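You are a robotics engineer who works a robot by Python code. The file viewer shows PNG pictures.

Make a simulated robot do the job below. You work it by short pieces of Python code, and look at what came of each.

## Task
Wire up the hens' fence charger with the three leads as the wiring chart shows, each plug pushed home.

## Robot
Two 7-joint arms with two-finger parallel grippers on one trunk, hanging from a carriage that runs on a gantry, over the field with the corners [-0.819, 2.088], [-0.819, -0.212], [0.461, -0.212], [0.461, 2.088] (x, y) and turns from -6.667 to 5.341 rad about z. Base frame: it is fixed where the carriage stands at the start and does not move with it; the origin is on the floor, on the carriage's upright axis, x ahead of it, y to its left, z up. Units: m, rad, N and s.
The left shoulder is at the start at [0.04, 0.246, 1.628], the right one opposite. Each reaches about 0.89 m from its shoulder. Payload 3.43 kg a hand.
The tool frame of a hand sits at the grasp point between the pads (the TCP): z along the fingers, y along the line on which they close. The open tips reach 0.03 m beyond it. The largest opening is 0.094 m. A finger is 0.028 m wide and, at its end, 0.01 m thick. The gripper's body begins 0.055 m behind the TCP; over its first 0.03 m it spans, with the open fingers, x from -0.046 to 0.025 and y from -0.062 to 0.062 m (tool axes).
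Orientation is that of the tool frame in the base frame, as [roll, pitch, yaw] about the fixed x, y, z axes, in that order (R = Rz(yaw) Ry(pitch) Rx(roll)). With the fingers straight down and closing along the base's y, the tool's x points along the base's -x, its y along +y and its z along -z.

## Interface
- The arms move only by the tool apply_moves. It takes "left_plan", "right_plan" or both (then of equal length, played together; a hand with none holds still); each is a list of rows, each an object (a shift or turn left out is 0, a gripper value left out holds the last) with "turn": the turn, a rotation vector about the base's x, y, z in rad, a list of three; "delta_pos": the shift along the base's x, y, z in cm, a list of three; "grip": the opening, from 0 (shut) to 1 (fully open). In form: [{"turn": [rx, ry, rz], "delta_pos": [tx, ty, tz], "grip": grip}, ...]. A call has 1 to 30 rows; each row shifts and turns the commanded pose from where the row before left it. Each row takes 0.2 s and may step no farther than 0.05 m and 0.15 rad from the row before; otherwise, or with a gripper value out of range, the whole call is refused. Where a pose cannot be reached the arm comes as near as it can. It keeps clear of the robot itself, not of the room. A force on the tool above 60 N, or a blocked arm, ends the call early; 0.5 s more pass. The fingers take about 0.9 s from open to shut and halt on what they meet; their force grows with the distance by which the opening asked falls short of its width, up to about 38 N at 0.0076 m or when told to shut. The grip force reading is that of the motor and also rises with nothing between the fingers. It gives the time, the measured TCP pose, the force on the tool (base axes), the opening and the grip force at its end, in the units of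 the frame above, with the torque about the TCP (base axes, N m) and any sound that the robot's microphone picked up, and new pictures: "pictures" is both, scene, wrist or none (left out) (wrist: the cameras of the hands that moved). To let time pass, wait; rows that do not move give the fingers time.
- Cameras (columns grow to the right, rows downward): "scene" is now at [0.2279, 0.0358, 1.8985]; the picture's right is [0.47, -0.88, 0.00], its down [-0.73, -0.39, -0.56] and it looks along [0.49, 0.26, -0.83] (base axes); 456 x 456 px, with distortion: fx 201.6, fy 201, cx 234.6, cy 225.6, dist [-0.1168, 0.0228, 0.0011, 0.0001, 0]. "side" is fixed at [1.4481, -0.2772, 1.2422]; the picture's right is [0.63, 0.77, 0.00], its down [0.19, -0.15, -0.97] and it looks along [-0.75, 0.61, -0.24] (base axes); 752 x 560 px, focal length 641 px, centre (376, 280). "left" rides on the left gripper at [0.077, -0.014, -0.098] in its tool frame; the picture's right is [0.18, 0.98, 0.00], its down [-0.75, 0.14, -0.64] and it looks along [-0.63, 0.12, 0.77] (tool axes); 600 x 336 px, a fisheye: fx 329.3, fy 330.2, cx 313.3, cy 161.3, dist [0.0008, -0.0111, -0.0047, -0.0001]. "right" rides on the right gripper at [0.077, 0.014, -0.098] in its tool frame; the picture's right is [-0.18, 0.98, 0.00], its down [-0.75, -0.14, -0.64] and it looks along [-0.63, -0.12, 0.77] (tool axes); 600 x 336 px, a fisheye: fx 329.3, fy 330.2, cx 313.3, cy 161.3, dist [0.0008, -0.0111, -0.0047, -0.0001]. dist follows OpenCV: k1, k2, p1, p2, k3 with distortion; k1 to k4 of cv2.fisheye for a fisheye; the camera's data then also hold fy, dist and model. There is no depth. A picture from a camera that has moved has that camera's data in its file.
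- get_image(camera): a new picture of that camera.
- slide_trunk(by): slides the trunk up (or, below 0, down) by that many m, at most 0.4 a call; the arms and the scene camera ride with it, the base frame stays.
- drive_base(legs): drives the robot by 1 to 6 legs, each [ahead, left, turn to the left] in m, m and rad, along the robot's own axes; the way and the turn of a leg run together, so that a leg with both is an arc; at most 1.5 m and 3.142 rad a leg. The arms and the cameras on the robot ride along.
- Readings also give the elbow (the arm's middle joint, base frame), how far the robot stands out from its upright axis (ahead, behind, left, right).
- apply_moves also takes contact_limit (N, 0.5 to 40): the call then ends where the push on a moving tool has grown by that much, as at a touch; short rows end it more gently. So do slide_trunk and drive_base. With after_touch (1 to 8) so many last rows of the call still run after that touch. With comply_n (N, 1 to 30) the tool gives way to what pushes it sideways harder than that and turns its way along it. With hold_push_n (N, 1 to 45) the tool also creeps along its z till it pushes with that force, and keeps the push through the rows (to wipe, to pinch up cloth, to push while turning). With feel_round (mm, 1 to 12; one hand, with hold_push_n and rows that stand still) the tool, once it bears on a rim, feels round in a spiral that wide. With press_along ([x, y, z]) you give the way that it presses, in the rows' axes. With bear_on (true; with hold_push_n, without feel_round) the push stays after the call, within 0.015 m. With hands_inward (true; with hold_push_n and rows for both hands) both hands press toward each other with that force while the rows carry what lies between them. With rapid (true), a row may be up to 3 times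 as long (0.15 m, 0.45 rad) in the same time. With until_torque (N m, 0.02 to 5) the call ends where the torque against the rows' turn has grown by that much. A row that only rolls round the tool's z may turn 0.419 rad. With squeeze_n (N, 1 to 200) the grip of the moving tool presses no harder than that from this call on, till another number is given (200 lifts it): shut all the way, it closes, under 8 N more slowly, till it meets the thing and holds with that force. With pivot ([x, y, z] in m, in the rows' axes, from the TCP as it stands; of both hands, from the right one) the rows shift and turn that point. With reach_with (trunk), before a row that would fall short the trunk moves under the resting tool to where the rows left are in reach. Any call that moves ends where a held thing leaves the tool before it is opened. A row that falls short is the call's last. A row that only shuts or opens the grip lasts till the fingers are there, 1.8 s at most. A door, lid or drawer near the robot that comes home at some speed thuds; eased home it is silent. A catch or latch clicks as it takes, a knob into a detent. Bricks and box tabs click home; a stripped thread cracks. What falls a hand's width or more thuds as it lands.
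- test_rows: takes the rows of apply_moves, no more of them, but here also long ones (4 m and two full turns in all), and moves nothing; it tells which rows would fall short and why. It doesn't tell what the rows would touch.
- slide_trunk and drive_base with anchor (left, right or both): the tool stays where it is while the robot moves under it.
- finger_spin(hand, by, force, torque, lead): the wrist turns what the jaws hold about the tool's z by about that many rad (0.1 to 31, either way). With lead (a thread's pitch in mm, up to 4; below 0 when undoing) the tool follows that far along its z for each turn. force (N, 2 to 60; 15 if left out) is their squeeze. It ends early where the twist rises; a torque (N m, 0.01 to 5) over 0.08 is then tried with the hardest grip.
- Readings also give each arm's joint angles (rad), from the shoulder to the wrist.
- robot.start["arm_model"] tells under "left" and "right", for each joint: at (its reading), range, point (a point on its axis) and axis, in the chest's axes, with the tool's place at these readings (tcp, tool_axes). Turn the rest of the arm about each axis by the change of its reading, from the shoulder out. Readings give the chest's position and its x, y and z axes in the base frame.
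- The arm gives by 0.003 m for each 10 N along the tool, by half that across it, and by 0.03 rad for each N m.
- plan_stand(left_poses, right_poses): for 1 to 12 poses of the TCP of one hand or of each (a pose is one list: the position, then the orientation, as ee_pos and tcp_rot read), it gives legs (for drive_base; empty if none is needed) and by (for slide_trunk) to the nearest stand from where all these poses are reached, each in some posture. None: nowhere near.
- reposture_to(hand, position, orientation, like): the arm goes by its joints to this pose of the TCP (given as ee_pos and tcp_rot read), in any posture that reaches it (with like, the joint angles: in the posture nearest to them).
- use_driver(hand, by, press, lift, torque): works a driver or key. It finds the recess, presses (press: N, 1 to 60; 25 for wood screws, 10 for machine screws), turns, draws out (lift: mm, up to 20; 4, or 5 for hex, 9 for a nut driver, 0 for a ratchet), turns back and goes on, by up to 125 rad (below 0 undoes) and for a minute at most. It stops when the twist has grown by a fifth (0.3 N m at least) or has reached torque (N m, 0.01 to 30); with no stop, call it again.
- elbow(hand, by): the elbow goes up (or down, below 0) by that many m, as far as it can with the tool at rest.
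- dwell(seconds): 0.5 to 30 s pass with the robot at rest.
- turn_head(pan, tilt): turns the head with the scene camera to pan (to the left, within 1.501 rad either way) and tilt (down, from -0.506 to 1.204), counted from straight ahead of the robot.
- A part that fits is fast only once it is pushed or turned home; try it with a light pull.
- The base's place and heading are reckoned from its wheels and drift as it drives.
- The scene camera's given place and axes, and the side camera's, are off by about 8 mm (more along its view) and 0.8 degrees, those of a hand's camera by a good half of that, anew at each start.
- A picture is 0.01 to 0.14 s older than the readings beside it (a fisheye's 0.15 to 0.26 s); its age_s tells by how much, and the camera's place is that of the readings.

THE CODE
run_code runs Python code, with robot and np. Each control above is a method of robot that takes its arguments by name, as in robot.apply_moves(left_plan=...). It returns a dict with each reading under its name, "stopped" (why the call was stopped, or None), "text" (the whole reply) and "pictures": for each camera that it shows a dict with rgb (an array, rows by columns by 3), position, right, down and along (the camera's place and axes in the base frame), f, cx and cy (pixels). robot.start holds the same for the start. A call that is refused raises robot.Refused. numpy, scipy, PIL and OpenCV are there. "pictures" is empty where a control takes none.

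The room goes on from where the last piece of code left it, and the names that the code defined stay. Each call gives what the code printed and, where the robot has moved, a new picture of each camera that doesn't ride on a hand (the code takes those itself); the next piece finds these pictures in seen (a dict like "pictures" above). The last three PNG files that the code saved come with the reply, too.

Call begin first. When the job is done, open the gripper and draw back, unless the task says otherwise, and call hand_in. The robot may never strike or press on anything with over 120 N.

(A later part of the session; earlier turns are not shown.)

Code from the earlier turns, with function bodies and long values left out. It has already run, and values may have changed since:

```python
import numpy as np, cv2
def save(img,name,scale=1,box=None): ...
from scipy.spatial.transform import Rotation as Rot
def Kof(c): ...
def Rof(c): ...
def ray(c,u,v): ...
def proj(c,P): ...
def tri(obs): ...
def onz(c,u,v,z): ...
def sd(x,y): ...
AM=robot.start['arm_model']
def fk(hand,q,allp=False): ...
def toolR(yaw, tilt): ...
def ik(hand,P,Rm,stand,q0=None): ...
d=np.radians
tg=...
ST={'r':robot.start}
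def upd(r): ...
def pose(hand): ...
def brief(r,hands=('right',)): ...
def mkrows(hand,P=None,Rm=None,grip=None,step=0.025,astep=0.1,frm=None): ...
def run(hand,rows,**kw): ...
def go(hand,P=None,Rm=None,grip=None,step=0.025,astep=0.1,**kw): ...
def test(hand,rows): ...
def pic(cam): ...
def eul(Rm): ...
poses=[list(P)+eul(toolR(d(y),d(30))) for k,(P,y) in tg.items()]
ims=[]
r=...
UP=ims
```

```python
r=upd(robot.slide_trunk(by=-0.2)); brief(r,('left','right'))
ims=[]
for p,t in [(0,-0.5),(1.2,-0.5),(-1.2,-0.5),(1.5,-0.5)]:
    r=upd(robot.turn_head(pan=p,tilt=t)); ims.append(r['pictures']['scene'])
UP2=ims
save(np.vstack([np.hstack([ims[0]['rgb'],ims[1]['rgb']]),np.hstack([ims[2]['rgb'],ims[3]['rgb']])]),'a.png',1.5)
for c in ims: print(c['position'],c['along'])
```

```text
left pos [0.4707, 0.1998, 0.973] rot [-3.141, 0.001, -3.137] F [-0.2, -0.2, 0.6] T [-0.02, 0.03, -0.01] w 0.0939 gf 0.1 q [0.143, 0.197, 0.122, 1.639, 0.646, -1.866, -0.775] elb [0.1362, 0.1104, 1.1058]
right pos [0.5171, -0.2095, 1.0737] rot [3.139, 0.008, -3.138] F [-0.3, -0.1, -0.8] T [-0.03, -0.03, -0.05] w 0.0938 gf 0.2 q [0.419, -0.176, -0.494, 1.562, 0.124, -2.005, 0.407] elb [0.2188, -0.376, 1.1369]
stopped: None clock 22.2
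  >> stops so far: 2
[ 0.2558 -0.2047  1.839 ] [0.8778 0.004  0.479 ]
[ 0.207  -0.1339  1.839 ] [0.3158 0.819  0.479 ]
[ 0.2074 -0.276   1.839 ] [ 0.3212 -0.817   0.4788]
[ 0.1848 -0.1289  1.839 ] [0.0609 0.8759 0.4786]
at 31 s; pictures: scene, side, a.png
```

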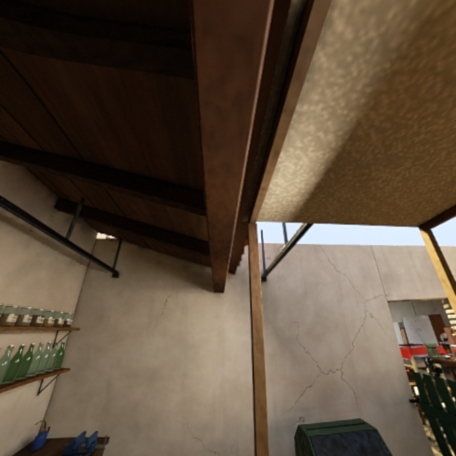

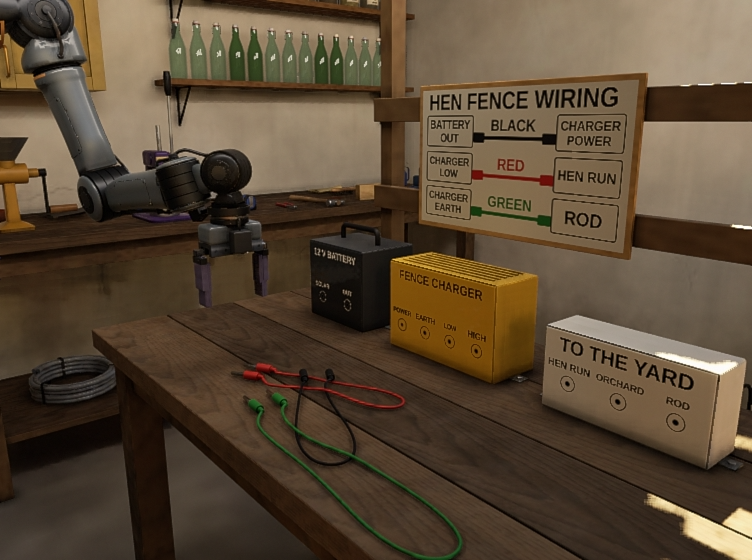

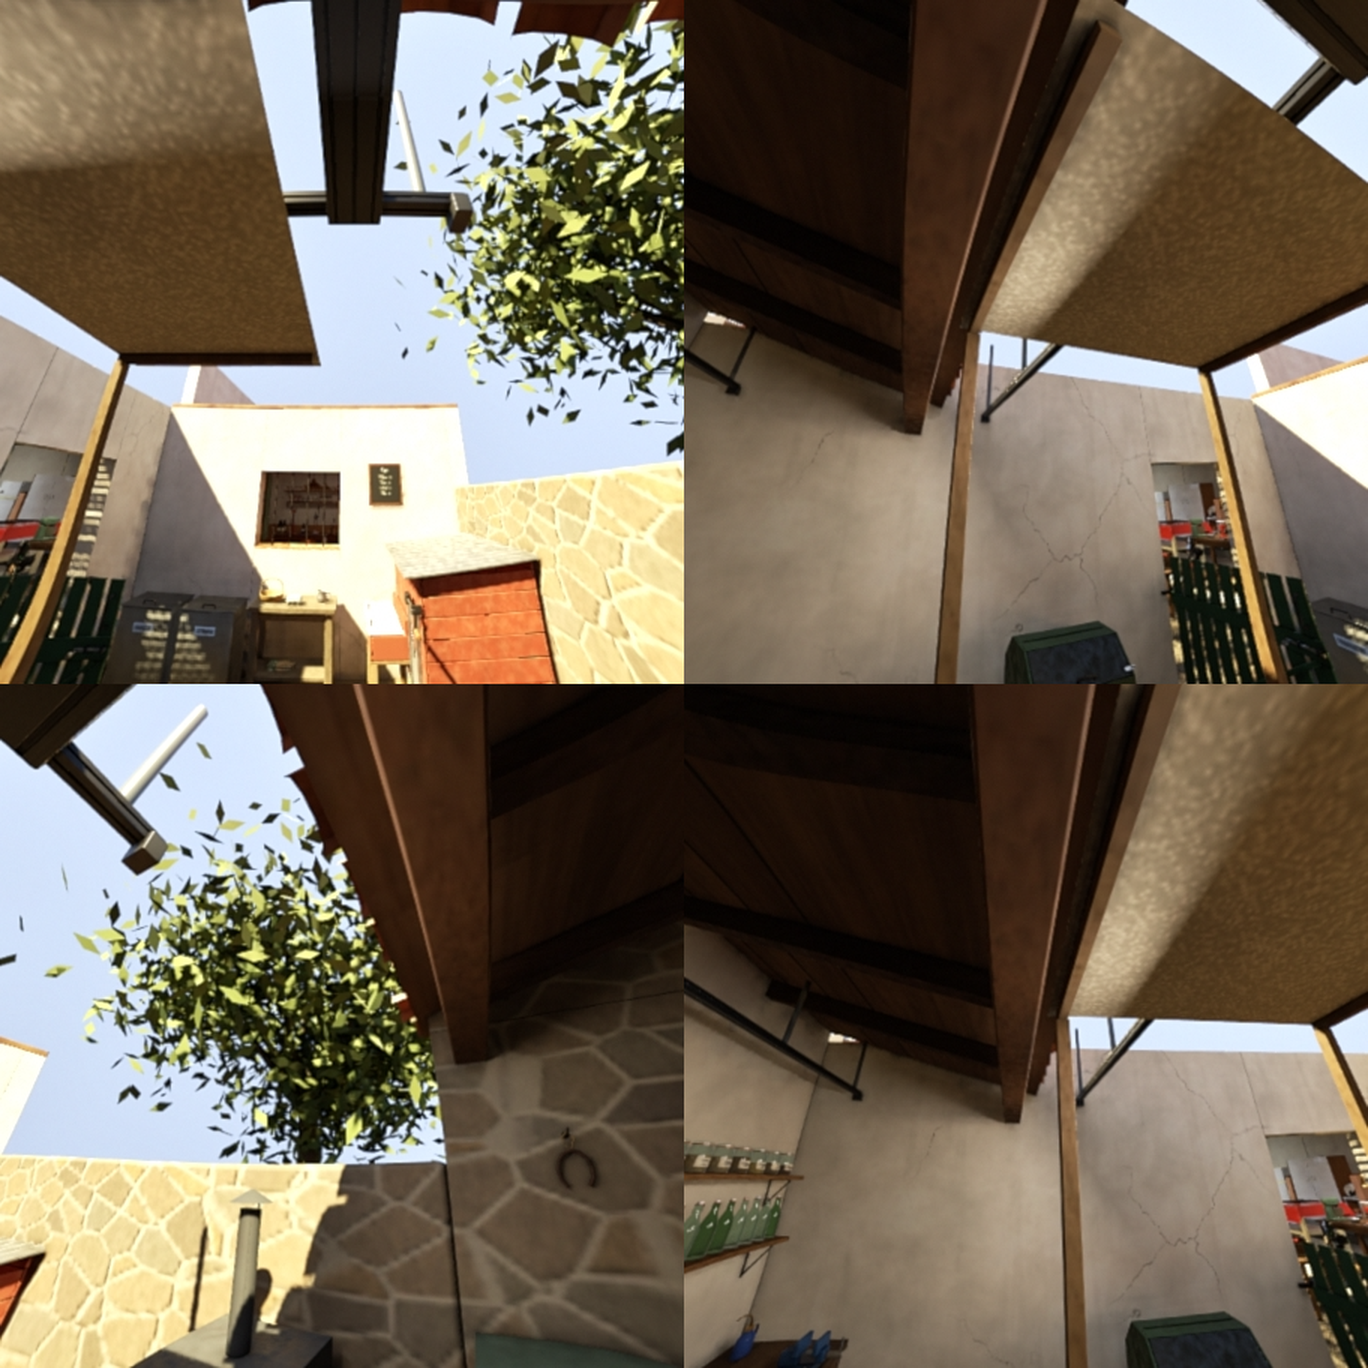

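```python
def line_y(obs):
    A=[];b=[]
    for c,u,v in obs:
        o,dd=ray(c,u,v); n=np.array([dd[2],-dd[0]]); n/=np.linalg.norm(n); A.append(n); b.append(n@o[[0,2]])
    return np.linalg.lstsq(np.array(A),np.array(b),rcond=None)[0]
f=lambda c,x,y:(c,(x%684)/1.5,(y%684)/1.5)
print('beam -x edge',line_y([f(UP[1],820,2),f(UP2[1],910,2),f(UP[2],585,686),f(UP2[2],484,686)]))
print('beam +x edge',line_y([f(UP[1],1090,2),f(UP2[1],1037,2),f(UP[2],337,686),f(UP2[2],360,686)]))
print('beam end',tri([f(UP[1],897,461),f(UP2[1],903,433)]),tri([f(UP[1],918,461),f(UP2[1],922,433)]))
print('beam end',tri([f(UP[2],462,1115),f(UP2[2],456,1063)]),tri([f(UP[2],502,1112),f(UP2[2],488,1060)]))
print('awning corner',tri([f(UP[1],1115,41),f(UP2[1],1095,-5+684) if False else f(UP2[1],1100,0)]))
print('awning rafter end',tri([f(UP[1],1130,90),f(UP2[1],1098,22)]))
print('awning far corner',tri([f(UP[0],317,413),f(UP2[0],319,364)]))
print('bridge end',tri([f(UP[0],325,292),f(UP2[0],329,222)]))
r=upd(robot.drive_base(legs=[[0.1,0,0]])); brief(r,()); print(r['robot x, y, heading'])
```

```text
beam -x edge [0.1141 2.2463]
beam +x edge [0.2194 2.1154]
beam end (array([0.0901, 2.2711, 2.2537]), array([0.0046, 0.0046])) (array([0.2284, 2.248 , 2.2625]), array([0.0001, 0.0001]))
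beam end (array([ 0.2327, -1.4298,  2.2507]), array([0.0027, 0.0027])) (array([ 0.105 , -1.4378,  2.2482]), array([0.0065, 0.0065]))
awning corner (array([ 0.3339, -0.071 ,  2.4942]), array([0.004, 0.004]))
awning rafter end (array([ 0.305 , -0.0748,  2.2989]), array([0.0003, 0.0003]))
awning far corner (array([ 1.3625, -0.0708,  2.3264]), array([0.0025, 0.0025]))
bridge end (array([ 0.7159, -0.1519,  2.3897]), array([0.0009, 0.0009]))
stopped: stopped in leg 1: the robot was blocked (the scanner: something stands in the base's way); the commanded pose is now the measured one clock 33.0
  >> stops so far: 3
  >> stopped in leg 1: the robot was blocked (the scanner: something stands in the base's way); the commanded pose is now the measured one
[0.0204, -0.2058, 0.002]
at 33 s; pictures: scene, side
```

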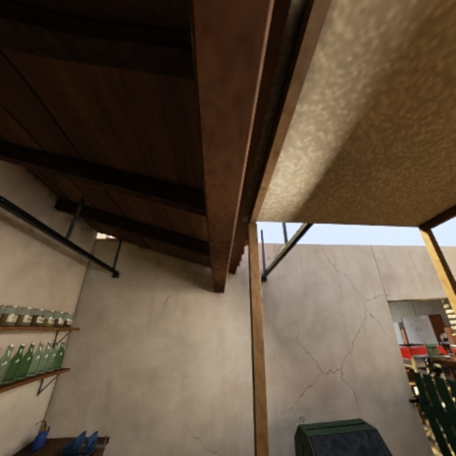

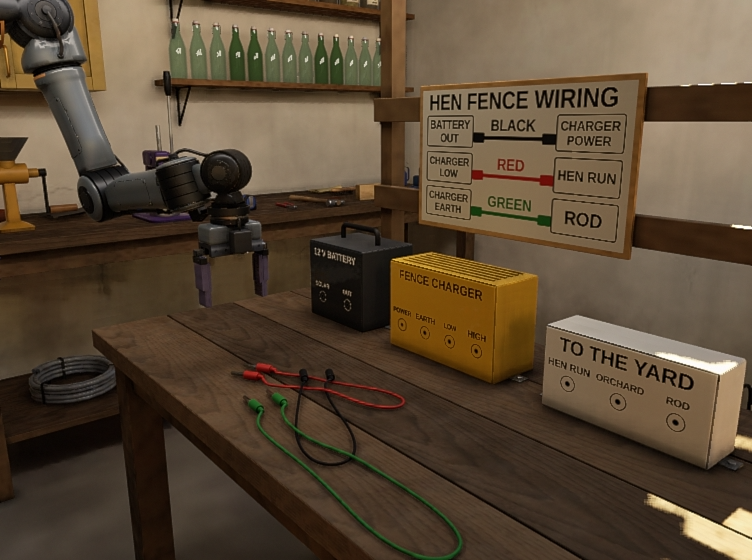

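```python
r=upd(robot.slide_trunk(by=0.15)); brief(r,())
r=upd(robot.turn_head(pan=-0.8,tilt=0.9))
r=upd(robot.drive_base(legs=[[-0.04,0,0],[0,0,1.5708]])); brief(r,()); print(r['robot x, y, heading'],r['stands out'])
if not r['stopped']:
    r=upd(robot.drive_base(legs=[[0,-0.2,0]])); brief(r,()); print(r['robot x, y, heading'],r['stands out'],r['chest position'])
```

```text
stopped: None clock 35.4
  >> stops so far: 3
stopped: None clock 42.7
  >> stops so far: 3
[-0.0215, -0.2019, 1.589] [0.548, 0.094, 0.467, 0.313]
stopped: stopped in leg 1: the robot was blocked (the scanner: something stands in the base's way); the commanded pose is now the measured one clock 46.1
  >> stops so far: 4
  >> stopped in leg 1: the robot was blocked (the scanner: something stands in the base's way); the commanded pose is now the measured one
[0.0178, -0.2046, 1.582] [0.548, 0.094, 0.467, 0.313] [0.0189, -0.2051, 1.5768]
at 46 s; pictures: scene, side
```

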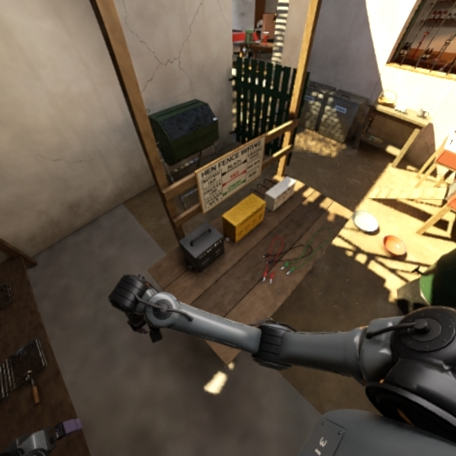

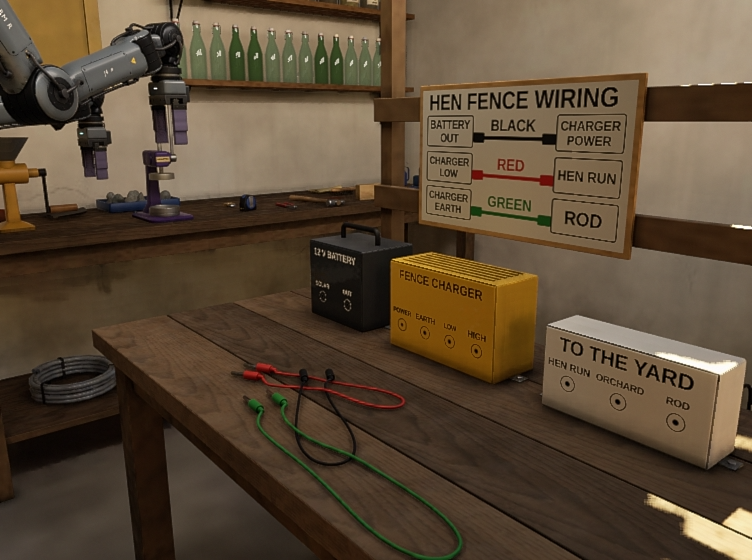

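```python
m=AM['right']
for q4 in [0.035,0.1,0.2,0.3,0.5]:
    q=np.array(m['at']);q[3]=q4
    P,Rt,pts=fk('right',q,True); print(q4,np.linalg.norm(pts[5]-pts[1]),np.linalg.norm(pts[3]-pts[1]),np.linalg.norm(pts[5]-pts[3]),np.linalg.norm(P-pts[5]))
print(fk('right',np.zeros(7),True))
print(fk('left',np.zeros(7),True))
Lp=pic('left');Rp=pic('right')
save(np.vstack([Lp['rgb'],Rp['rgb']]),'a.png',1.5)
brief(ST['r'],('left','right'))
```

```text
0.035 0.6998121576203135 0.3402412967292477 0.3615273295340201 0.18999999999999997
0.1 0.701079435837439 0.3402412967292477 0.36152732953402006 0.1899999999999999
0.2 0.7015849425003944 0.3402412967292477 0.36152732953402006 0.19000000000000003
0.3 0.7003391808170573 0.3402412967292477 0.36152732953402017 0.19000000000000003
0.5 0.692610744620331 0.3402412967292477 0.36152732953402006 0.18999999999999995
(array([ 0.04  , -0.2461, -0.89  ]), array([[-1.    ,  0.0001, -0.    ],
       [ 0.0001,  1.    ,  0.    ],
       [ 0.    ,  0.    , -1.    ]]), array([[ 0.04  , -0.1732,  0.    ],
       [ 0.04  , -0.2462,  0.    ],
       [ 0.0401, -0.2462, -0.1016],
       [ 0.0713, -0.2461, -0.3388],
       [ 0.0401, -0.2462, -0.6219],
       [ 0.04  , -0.2461, -0.7   ],
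       [ 0.04  , -0.2461, -0.755 ]]))
(array([ 0.04  ,  0.2461, -0.89  ]), array([[-1.    ,  0.0001,  0.0001],
       [ 0.0001,  1.    , -0.0001],
       [-0.0001, -0.0001, -1.    ]]), array([[ 0.04  ,  0.1732,  0.    ],
       [ 0.04  ,  0.2462,  0.    ],
       [ 0.04  ,  0.2462, -0.1016],
       [ 0.0713,  0.2461, -0.3387],
       [ 0.04  ,  0.2461, -0.6218],
       [ 0.04  ,  0.2461, -0.7   ],
       [ 0.04  ,  0.2461, -0.755 ]]))
left pos [-0.3927, 0.2399, 1.1228] rot [-3.141, 0.001, -1.556] F [0.2, 0.4, 0.5] T [0.02, 0.0, 0.03] w 0.0939 gf 0.1 q [0.143, 0.197, 0.12, 1.642, 0.646, -1.868, -0.775] elb [-0.2992, -0.0907, 1.2539]
right pos [0.0172, 0.2931, 1.2226] rot [3.138, 0.008, -1.555] F [-0.6, 0.5, -1.1] T [0.05, -0.02, 0.0] w 0.0938 gf 0.0 q [0.421, -0.176, -0.492, 1.564, 0.12, -2.007, 0.41] elb [0.1871, -0.0035, 1.2867]
stopped: stopped in leg 1: the robot was blocked (the scanner: something stands in the base's way); the commanded pose is now the measured one clock 46.1
  >> stops so far: 4
  >> stopped in leg 1: the robot was blocked (the scanner: something stands in the base's way); the commanded pose is now the measured one
at 46 s; pictures: a.png
```

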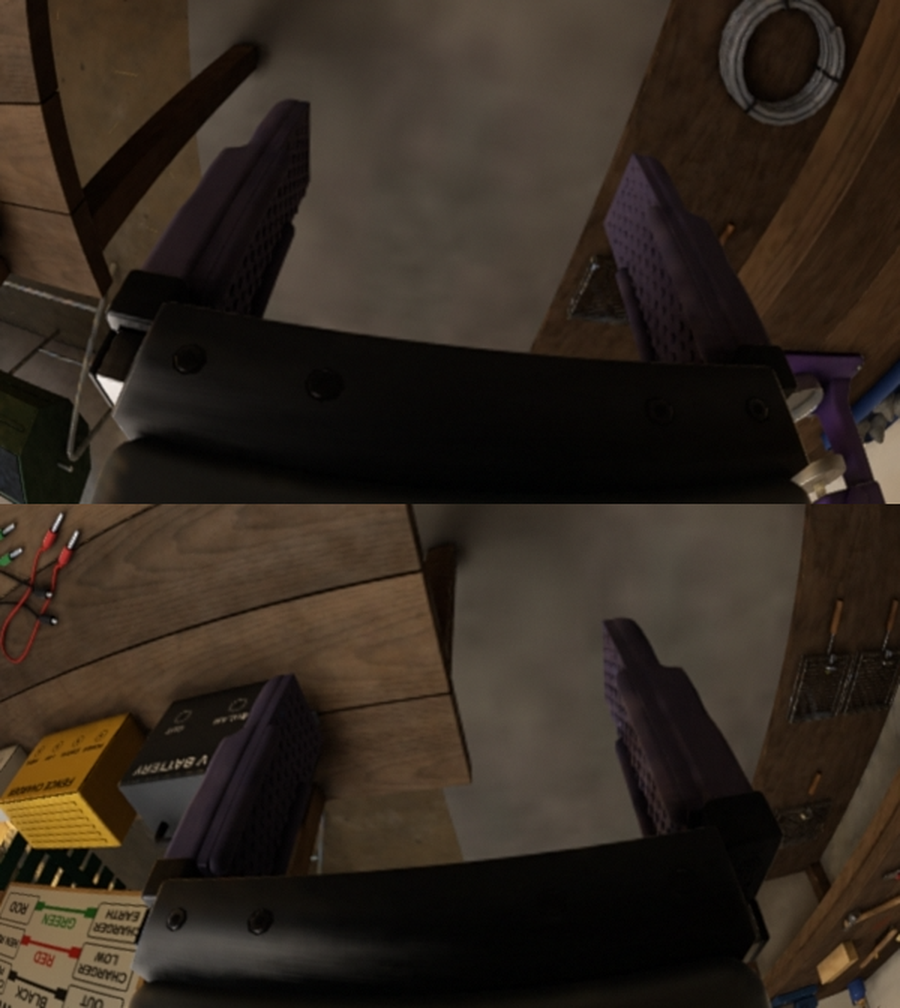

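```python
def short(r): return 'out of reach' in r['text']
def run(hand,rows,**kw):
    for i in range(0,len(rows),30):
        r=upd(robot.apply_moves(**{hand+'_plan':rows[i:i+30]},**kw))
        if r['stopped'] or short(r): break
    return r
rows=mkrows('right',[0.48,0.15,1.2],toolR(d(90),0),step=0.04)
test('right',rows)
r=run('right',rows); brief(r)
if not short(r):
    r=upd(robot.drive_base(legs=[[0.25,0.02,0]])); brief(r); print(r['robot x, y, heading'])
    r=upd(robot.slide_trunk(by=-0.08)); brief(r); print(r['chest position'])
```

```text
right hand would fall short: row 1, 2, 3, 4, 5, 6, 7, 8, 9, 10, 11, 12, 13 (row 1: joint 6 at its end (1 is at the shoulder); short by 0.029 m and 0.0 rad; another posture of the arm reaches the last pose; with reach_with the robot looks for a place from which the rows are in reach)
right pos [0.0245, 0.2907, 1.2217] rot [3.138, 0.008, -1.555] F [-0.7, -0.1, 0.3] T [0.03, -0.04, 0.02] w 0.0938 gf 0.0 q [0.407, -0.164, -0.482, 1.585, 0.117, -2.012, 0.4] elb [0.1926, -0.0047, 1.2849]
stopped: None clock 46.7
  >> right hand out of reach, approached as far as the arm can: row 1 (row 1: joint 6 at its end (1 is at the shoulder); short by 0.029 m and 0.0 rad)
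  >> right joints allow a turn about the tool's z of: [2.618, 0.0]
  >> stops so far: 4
at 47 s; pictures: scene, side
```

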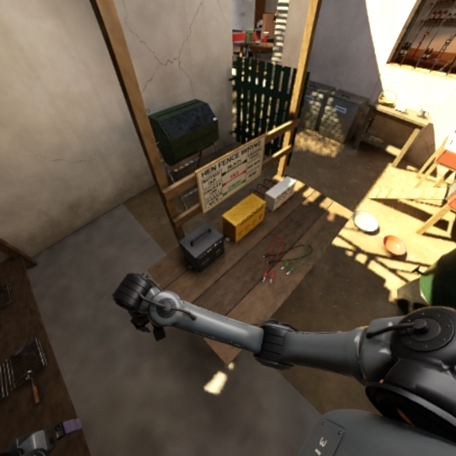

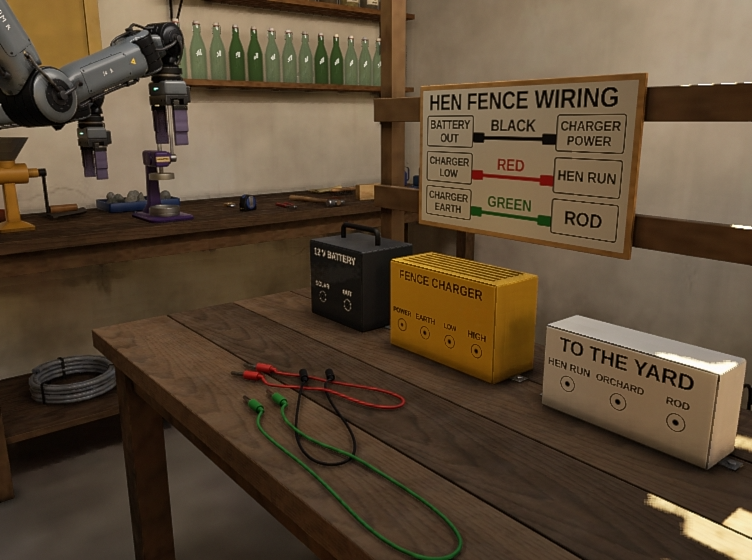

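```python
def stand():
    r=ST['r']; c=r['chest position']; ax=np.array(r['chest axes']); return (c[0],c[1],np.arctan2(ax[0][1],ax[0][0]),c[2])
print(stand())
P=[0.52,0.13,1.15];Rm=toolR(d(90),d(15))
q,e,mg=ik('right',P,Rm,stand(),[0.2,0.7,-0.6,1.7,-0.5,-1.1,1.2]); print(q,e,mg)
r=upd(robot.reposture_to(hand='right',position=P,orientation=eul(Rm),like=q.tolist())); brief(r)
r=upd(robot.drive_base(legs=[[0.25,0.02,0]])); brief(r); print(r['robot x, y, heading'])
r=upd(robot.slide_trunk(by=-0.08)); brief(r); print(r['chest position'])
```

```text
(0.0188, -0.205, np.float64(1.5858966891082729), 1.5768)
[-0.7041  1.1684  0.4126  1.9464 -1.0882 -0.4226  1.5884] 0.00014647805896707438 0.3778680226831186
right pos [0.5206, 0.1296, 1.1512] rot [3.141, 0.262, -1.573] F [-0.2, -0.6, -0.3] T [0.01, 0.0, -0.02] w 0.0938 gf 0.0 q [-0.7, 1.162, 0.41, 1.946, -1.091, -0.426, 1.585] elb [0.5797, -0.2137, 1.4656]
stopped: None clock 50.0
  >> stops so far: 4
right pos [0.4963, 0.3816, 1.1493] rot [3.141, 0.262, -1.573] F [0.7, 1.4, -0.5] T [-0.01, -0.04, 0.0] w 0.0938 gf 0.1 q [-0.698, 1.162, 0.408, 1.944, -1.091, -0.426, 1.585] elb [0.5577, 0.0379, 1.4647]
stopped: None clock 52.0
  >> stops so far: 4
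[-0.0033, 0.046, 1.585]
right pos [0.4956, 0.3826, 1.0702] rot [3.141, 0.264, -1.573] F [-0.6, 0.1, -0.8] T [-0.01, -0.02, -0.01] w 0.0938 gf 0.1 q [-0.698, 1.162, 0.407, 1.944, -1.086, -0.426, 1.583] elb [0.5573, 0.0345, 1.3847]
stopped: None clock 53.6
  >> stops so far: 4
[-0.004, 0.0477, 1.4983]
at 54 s; pictures: scene, side
```

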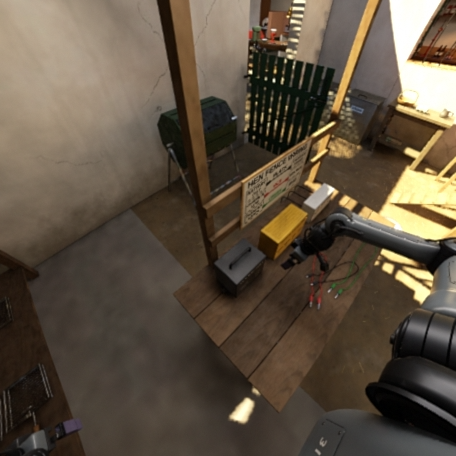

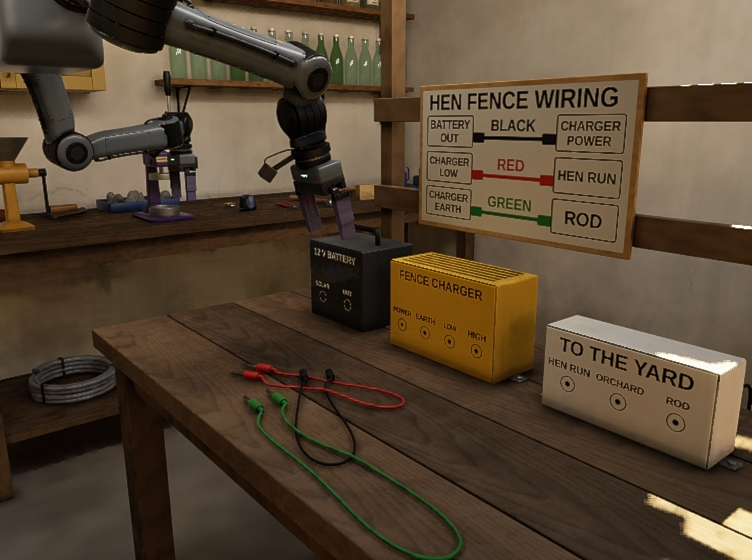

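```python
def onx(c,u,v,x):
    o,dd=ray(c,u,v); return o+dd*(x-o[0])/dd[0]
def ony(c,u,v,y):
    o,dd=ray(c,u,v); return o+dd*(y-o[1])/dd[1]
for x in (0.17,0.0,-0.17): print(onx(seen['side'],50,68,x),onx(seen['side'],103,55,x))
V={}
def look(name,hand='right'):
    c=pic(hand); c['tcp']=pose(hand); V[name]=c; return c
rows=mkrows('right',[0.62,0.22,1.02],toolR(d(90),d(-15)))
test('right',rows)
r=run('right',rows); brief(r)
save(look('s1'),'a.png',2.2)
```

```text
[0.17  0.027 1.328] [0.17   0.1196 1.355 ]
[0.     0.0674 1.3394] [0.     0.1723 1.3699]
[-0.17    0.1079  1.3508] [-0.17    0.2251  1.3849]
every row is in reach
right pos [0.6211, 0.2193, 1.0198] rot [3.14, -0.27, -1.571] F [0.1, -1.2, -0.1] T [0.0, 0.0, -0.03] w 0.0938 gf 0.1 q [-0.867, 1.278, 0.384, 1.527, -1.326, -0.227, 1.375] elb [0.5692, 0.0487, 1.4199]
stopped: None clock 55.8
  >> right joints allow a turn about the tool's z of: [1.571, -4.363]
  >> stops so far: 4
at 56 s; pictures: scene, side, a.png
```

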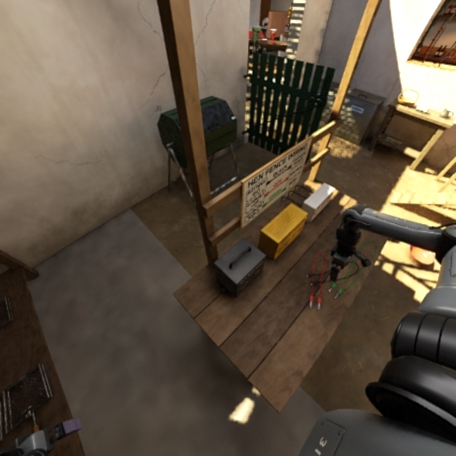

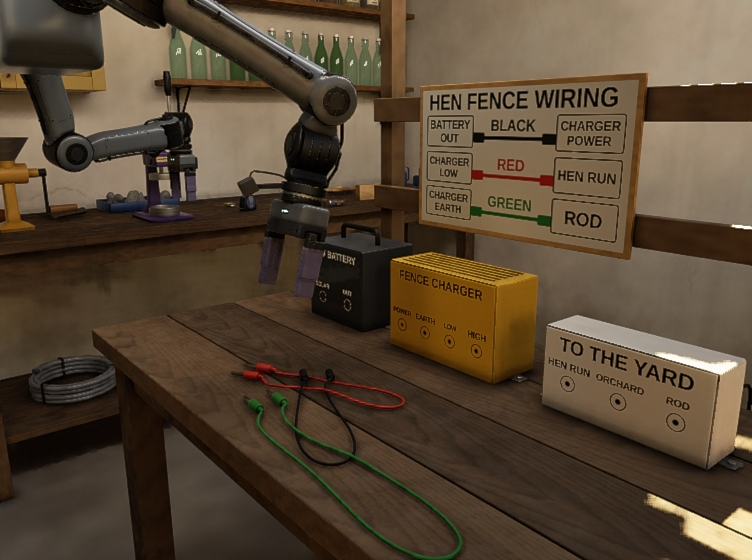

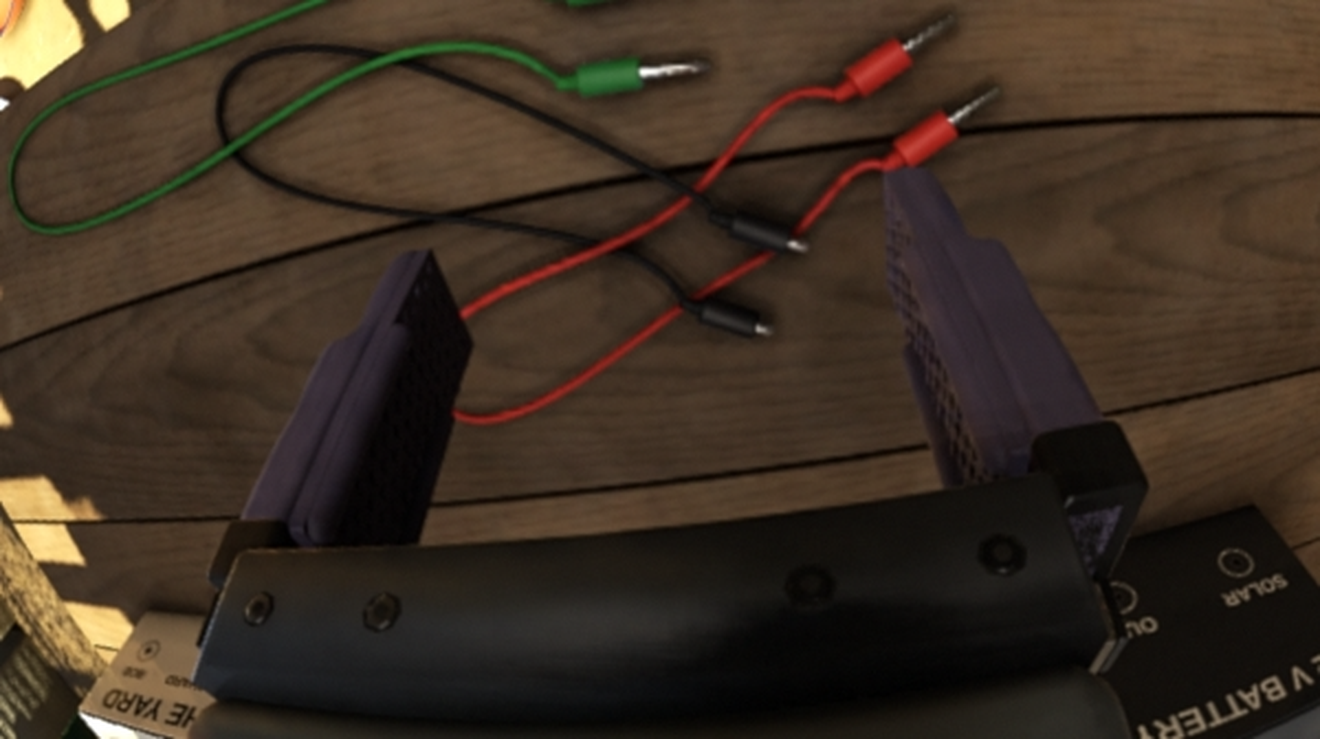

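```python
def gl(name,P,yaw,tilt,fn=None):
    rows=mkrows('right',P,toolR(d(yaw),d(tilt)))
    t=robot.test_rows(right_plan=rows[:30])['text']
    if 'every row' not in t: print(t); return
    r=run('right',rows); brief(r)
    c=look(name)
    if fn: save(c,fn,2.2)
gl('s2',[0.61,0.25,0.93],90,-5,'a.png')
gl('s3',[0.61,0.24,0.92],140,0,'b.png')
gl('s4',[0.58,0.21,0.92],185,0,'c.png')
```

```text
right pos [0.6106, 0.2498, 0.9273] rot [-3.141, -0.081, -1.571] F [0.1, 0.2, 0.3] T [0.01, -0.01, 0.01] w 0.0938 gf 0.1 q [-0.56, 1.145, 0.028, 1.37, -1.023, -0.276, 1.197] elb [0.5529, 0.0493, 1.3629]
stopped: None clock 57.2
  >> right joints allow a turn about the tool's z of: [6.283, -4.538]
  >> stops so far: 4
right pos [0.6091, 0.241, 0.9236] rot [-3.137, -0.003, -0.697] F [-0.2, 0.3, -0.2] T [-0.02, 0.01, -0.02] w 0.0938 gf 0.1 q [-0.721, 1.29, -0.086, 1.461, -0.73, -0.133, 0.447] elb [0.5679, 0.0567, 1.3993]
stopped: None clock 59.4
  >> right joints allow a turn about the tool's z of: [6.283, -3.665]
  >> stops so far: 4
right pos [0.5802, 0.2101, 0.9197] rot [3.139, -0.001, 0.087] F [0.9, 0.9, -0.2] T [0.0, -0.01, 0.03] w 0.0938 gf 0.0 q [-0.848, 1.433, -0.225, 1.597, -0.497, -0.117, -0.162] elb [0.5747, 0.075, 1.4364]
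stopped: None clock 61.6
  >> right joints allow a turn about the tool's z of: [6.283, -2.793]
  >> stops so far: 4
at 62 s; pictures: scene, side, a.png, b.png, c.png
```

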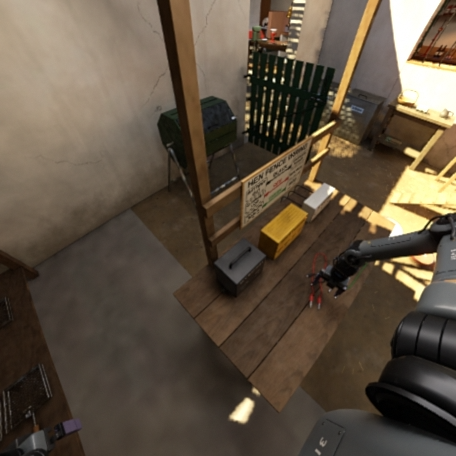

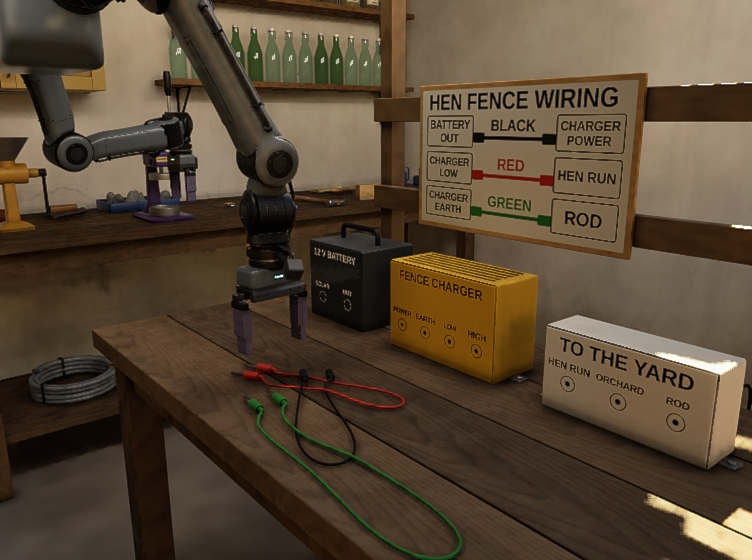

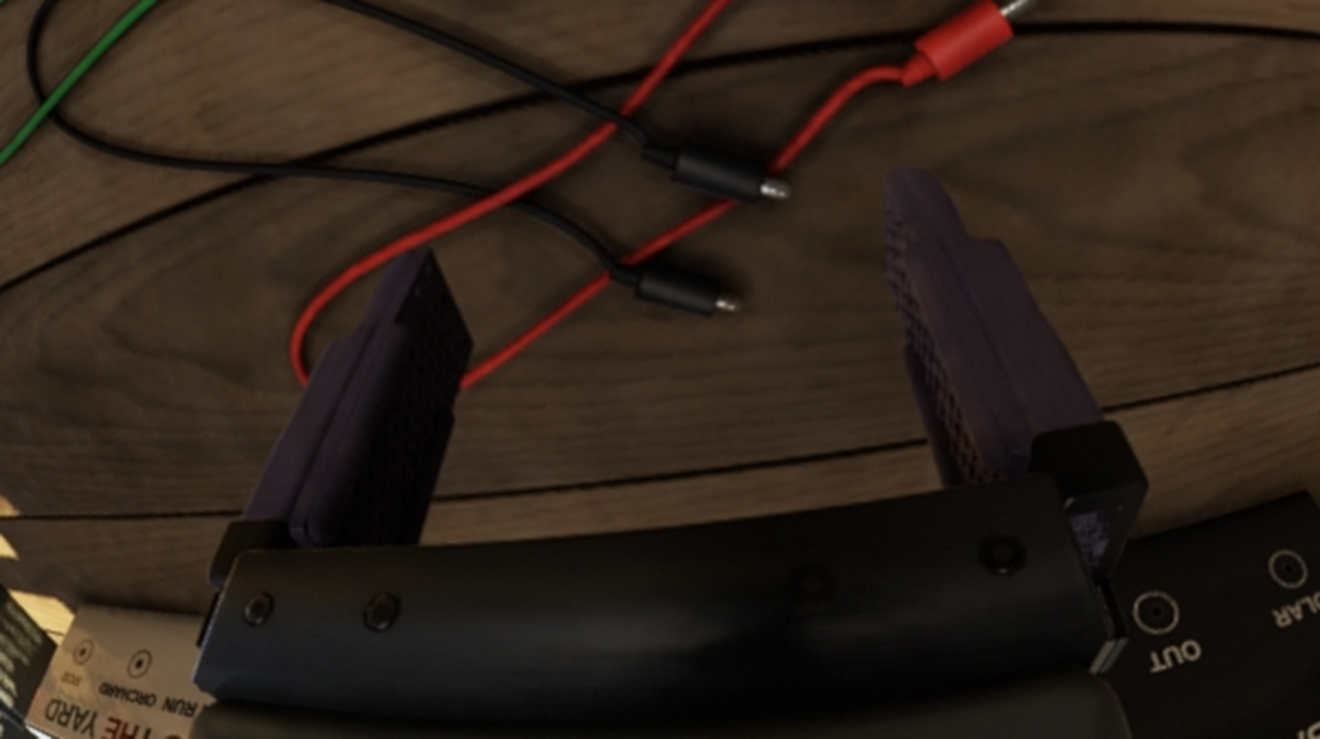

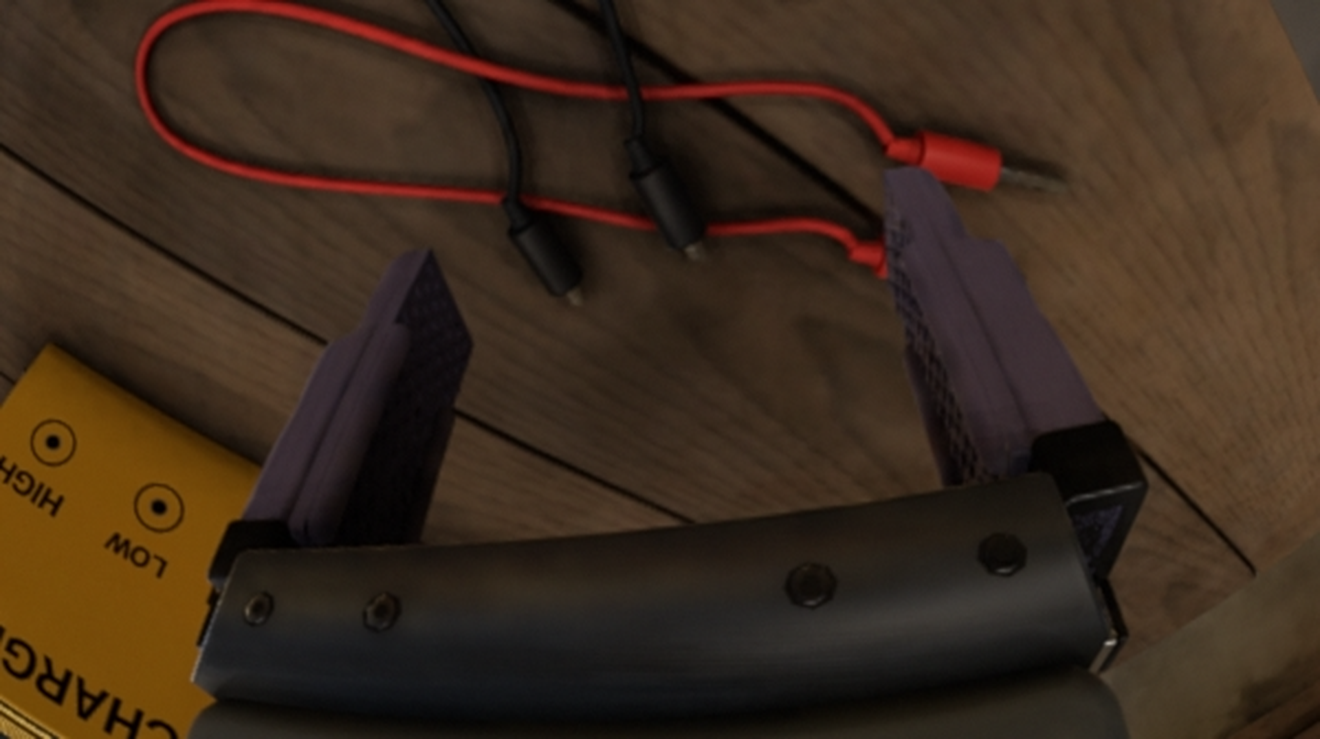

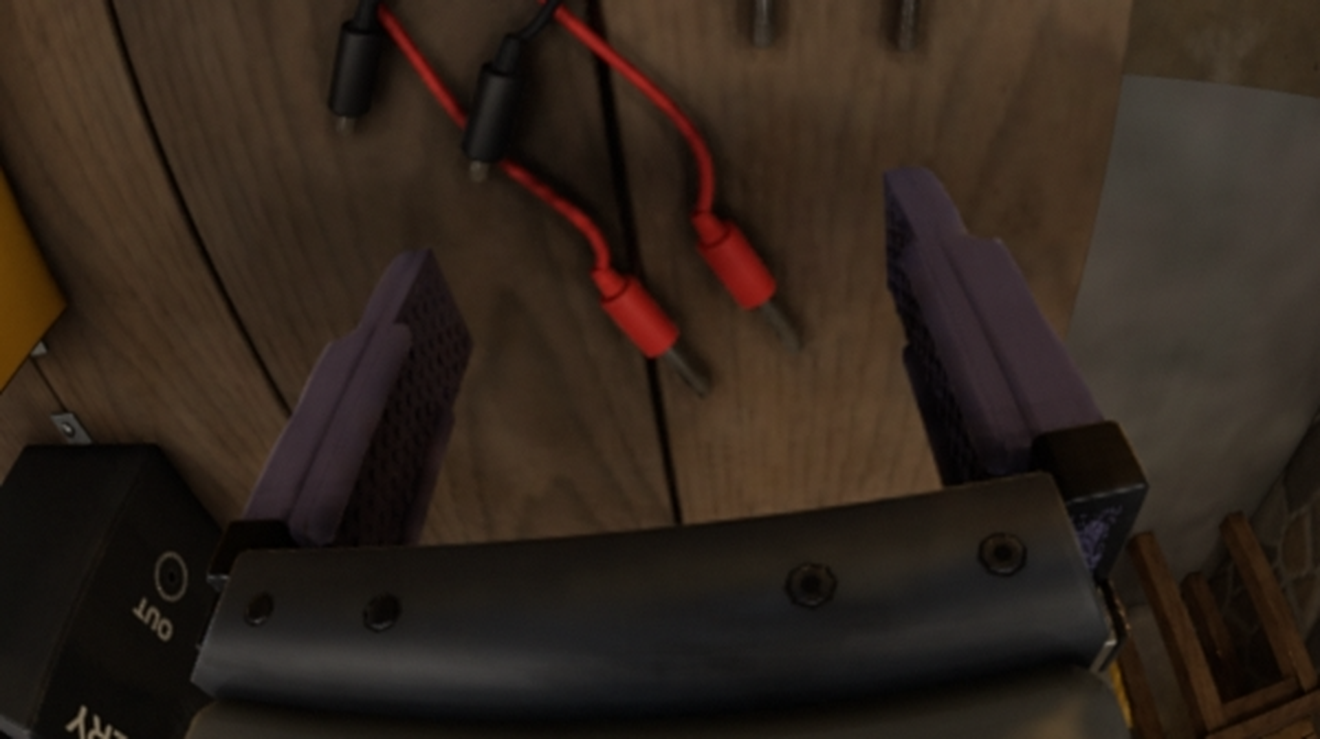

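```python
def px(x,y,s=2.2): return ((x+0.5)/s-0.5,(y+0.5)/s-0.5)
OBS={'b1t':dict(s1=(806,247),s2=(790,190),s3=(698,258),s4=(478,180)),
'b2t':dict(s1=(772,330),s2=(739,306),s3=(579,303),s4=(345,131)),
'r1t':dict(s1=(954,18),s3=(1066,186),s4=(799,349)),
'r2t':dict(s1=(998,92),s4=(708,392)),
'out':dict(s1=(1118,598),s2=(1156,612),s4=(171,577)),
'b1c':dict(s1=(762,235),s2=(719,173),s3=(668,205),s4=(493,113)),
'b2c':dict(s1=(730,318),s2=(677,291),s3=(547,259),s4=(355,69)),
'r1c':dict(s1=(879,67),s3=(961,162),s4=(738,266)),
'r2c':dict(s1=(925,140),s2=(964,39),s4=(642,317)),
'g2t':dict(s1=(709,68),s4=(763,45)),
}
for k,o in OBS.items():
    print(k,*tri([(V[n],*px(*p)) for n,p in o.items()]))
for n,c in V.items():
    p,Rm=c['tcp']; print(n,Rm.T@(c['position']-p),Rot.from_matrix(Rm.T@Rof(c)).as_rotvec())
```

```text
b1t [0.5865 0.2595 0.8529] [0.0028 0.0026 0.0027 0.004 ]
b2t [0.6053 0.2918 0.8545] [0.002  0.0022 0.0014 0.0027]
r1t [0.5104 0.1761 0.8357] [0.0036 0.0034 0.0066]
r2t [0.4974 0.2082 0.8428] [0.0038 0.0038]
out [0.4368 0.4619 0.8806] [0.0012 0.0001 0.0011]
b1c [0.6037 0.2514 0.8537] [0.0025 0.0024 0.0024 0.0037]
b2c [0.6214 0.2823 0.8581] [0.002  0.0026 0.0018 0.0025]
r1c [0.5462 0.1942 0.8408] [0.0045 0.0022 0.0059]
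r2c [0.5325 0.2241 0.8465] [0.0033 0.001  0.0044]
g2t [0.6122 0.1851 0.8532] [0.0049 0.0049]
s1 [ 0.0762  0.0157 -0.0965] [-0.505  -0.6112  1.6747]
s2 [ 0.0771  0.0154 -0.0991] [-0.5062 -0.6078  1.679 ]
s3 [ 0.0767  0.0156 -0.0972] [-0.5069 -0.6107  1.6751]
s4 [ 0.0754  0.0148 -0.0966] [-0.5045 -0.6093  1.6786]
at 62 s; pictures: none, as the robot has not moved
```

```python
def gR(name,P,Rm,verbose=False):
    rows=mkrows('right',P,Rm,step=0.03,astep=0.12)
    t=robot.test_rows(right_plan=rows[:30])['text']
    if 'every row' not in t: print(name,t); return
    r=run('right',rows)
    if verbose or r['stopped'] or short(r): brief(r)
    return look(name)
def aimpose(T,yaw,tilt,roll,dist):
    # tool pose so that T is seen between the finger tips at 'dist' from the camera
    Rm=Rot.from_rotvec(d(roll)*np.array([np.cos(d(yaw)),np.sin(d(yaw)),0])).as_matrix()@toolR(d(yaw),d(tilt))
    dv=np.array([-0.5,-0.09,0.86]); dv/=np.linalg.norm(dv)
    return np.array(T)-Rm@(np.array([0.077,0.014,-0.098])+dv*dist),Rm
T=[0.6,0.22,0.825]
for i,(yaw,tilt,roll,dist) in enumerate([(190,20,0,0.3),(190,-20,0,0.27),(160,0,25,0.28),(150,0,-20,0.28),(120,25,0,0.33),(90,10,-25,0.3),(60,-10,0,0.27),(30,-10,0,0.27)]):
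    P,Rm=aimpose(T,yaw,tilt,roll,dist); print(P)
    gR('c%d'%i,P,Rm)
def mosaic(names,fn,cols=2,s=1.15):
    ims=[V[n]['rgb'] for n in names if n in V]
    while len(ims)%cols: ims.append(ims[0]*0)
    save(np.vstack([np.hstack(ims[i:i+cols]) for i in range(0,len(ims),cols)]),fn,s)
mosaic(['c%d'%i for i in range(8)],'a.png',2,1)
```

```text
[0.724  0.2286 0.9506]
[0.6103 0.2113 0.9712]
[0.6766 0.2457 0.9594]
[0.625  0.1369 0.9556]
[0.6657 0.0748 0.9564]
[0.5268 0.1201 0.951 ]
[0.5741 0.1958 0.9675]
[0.5655 0.212  0.9675]
at 77 s; pictures: scene, side, a.png
```

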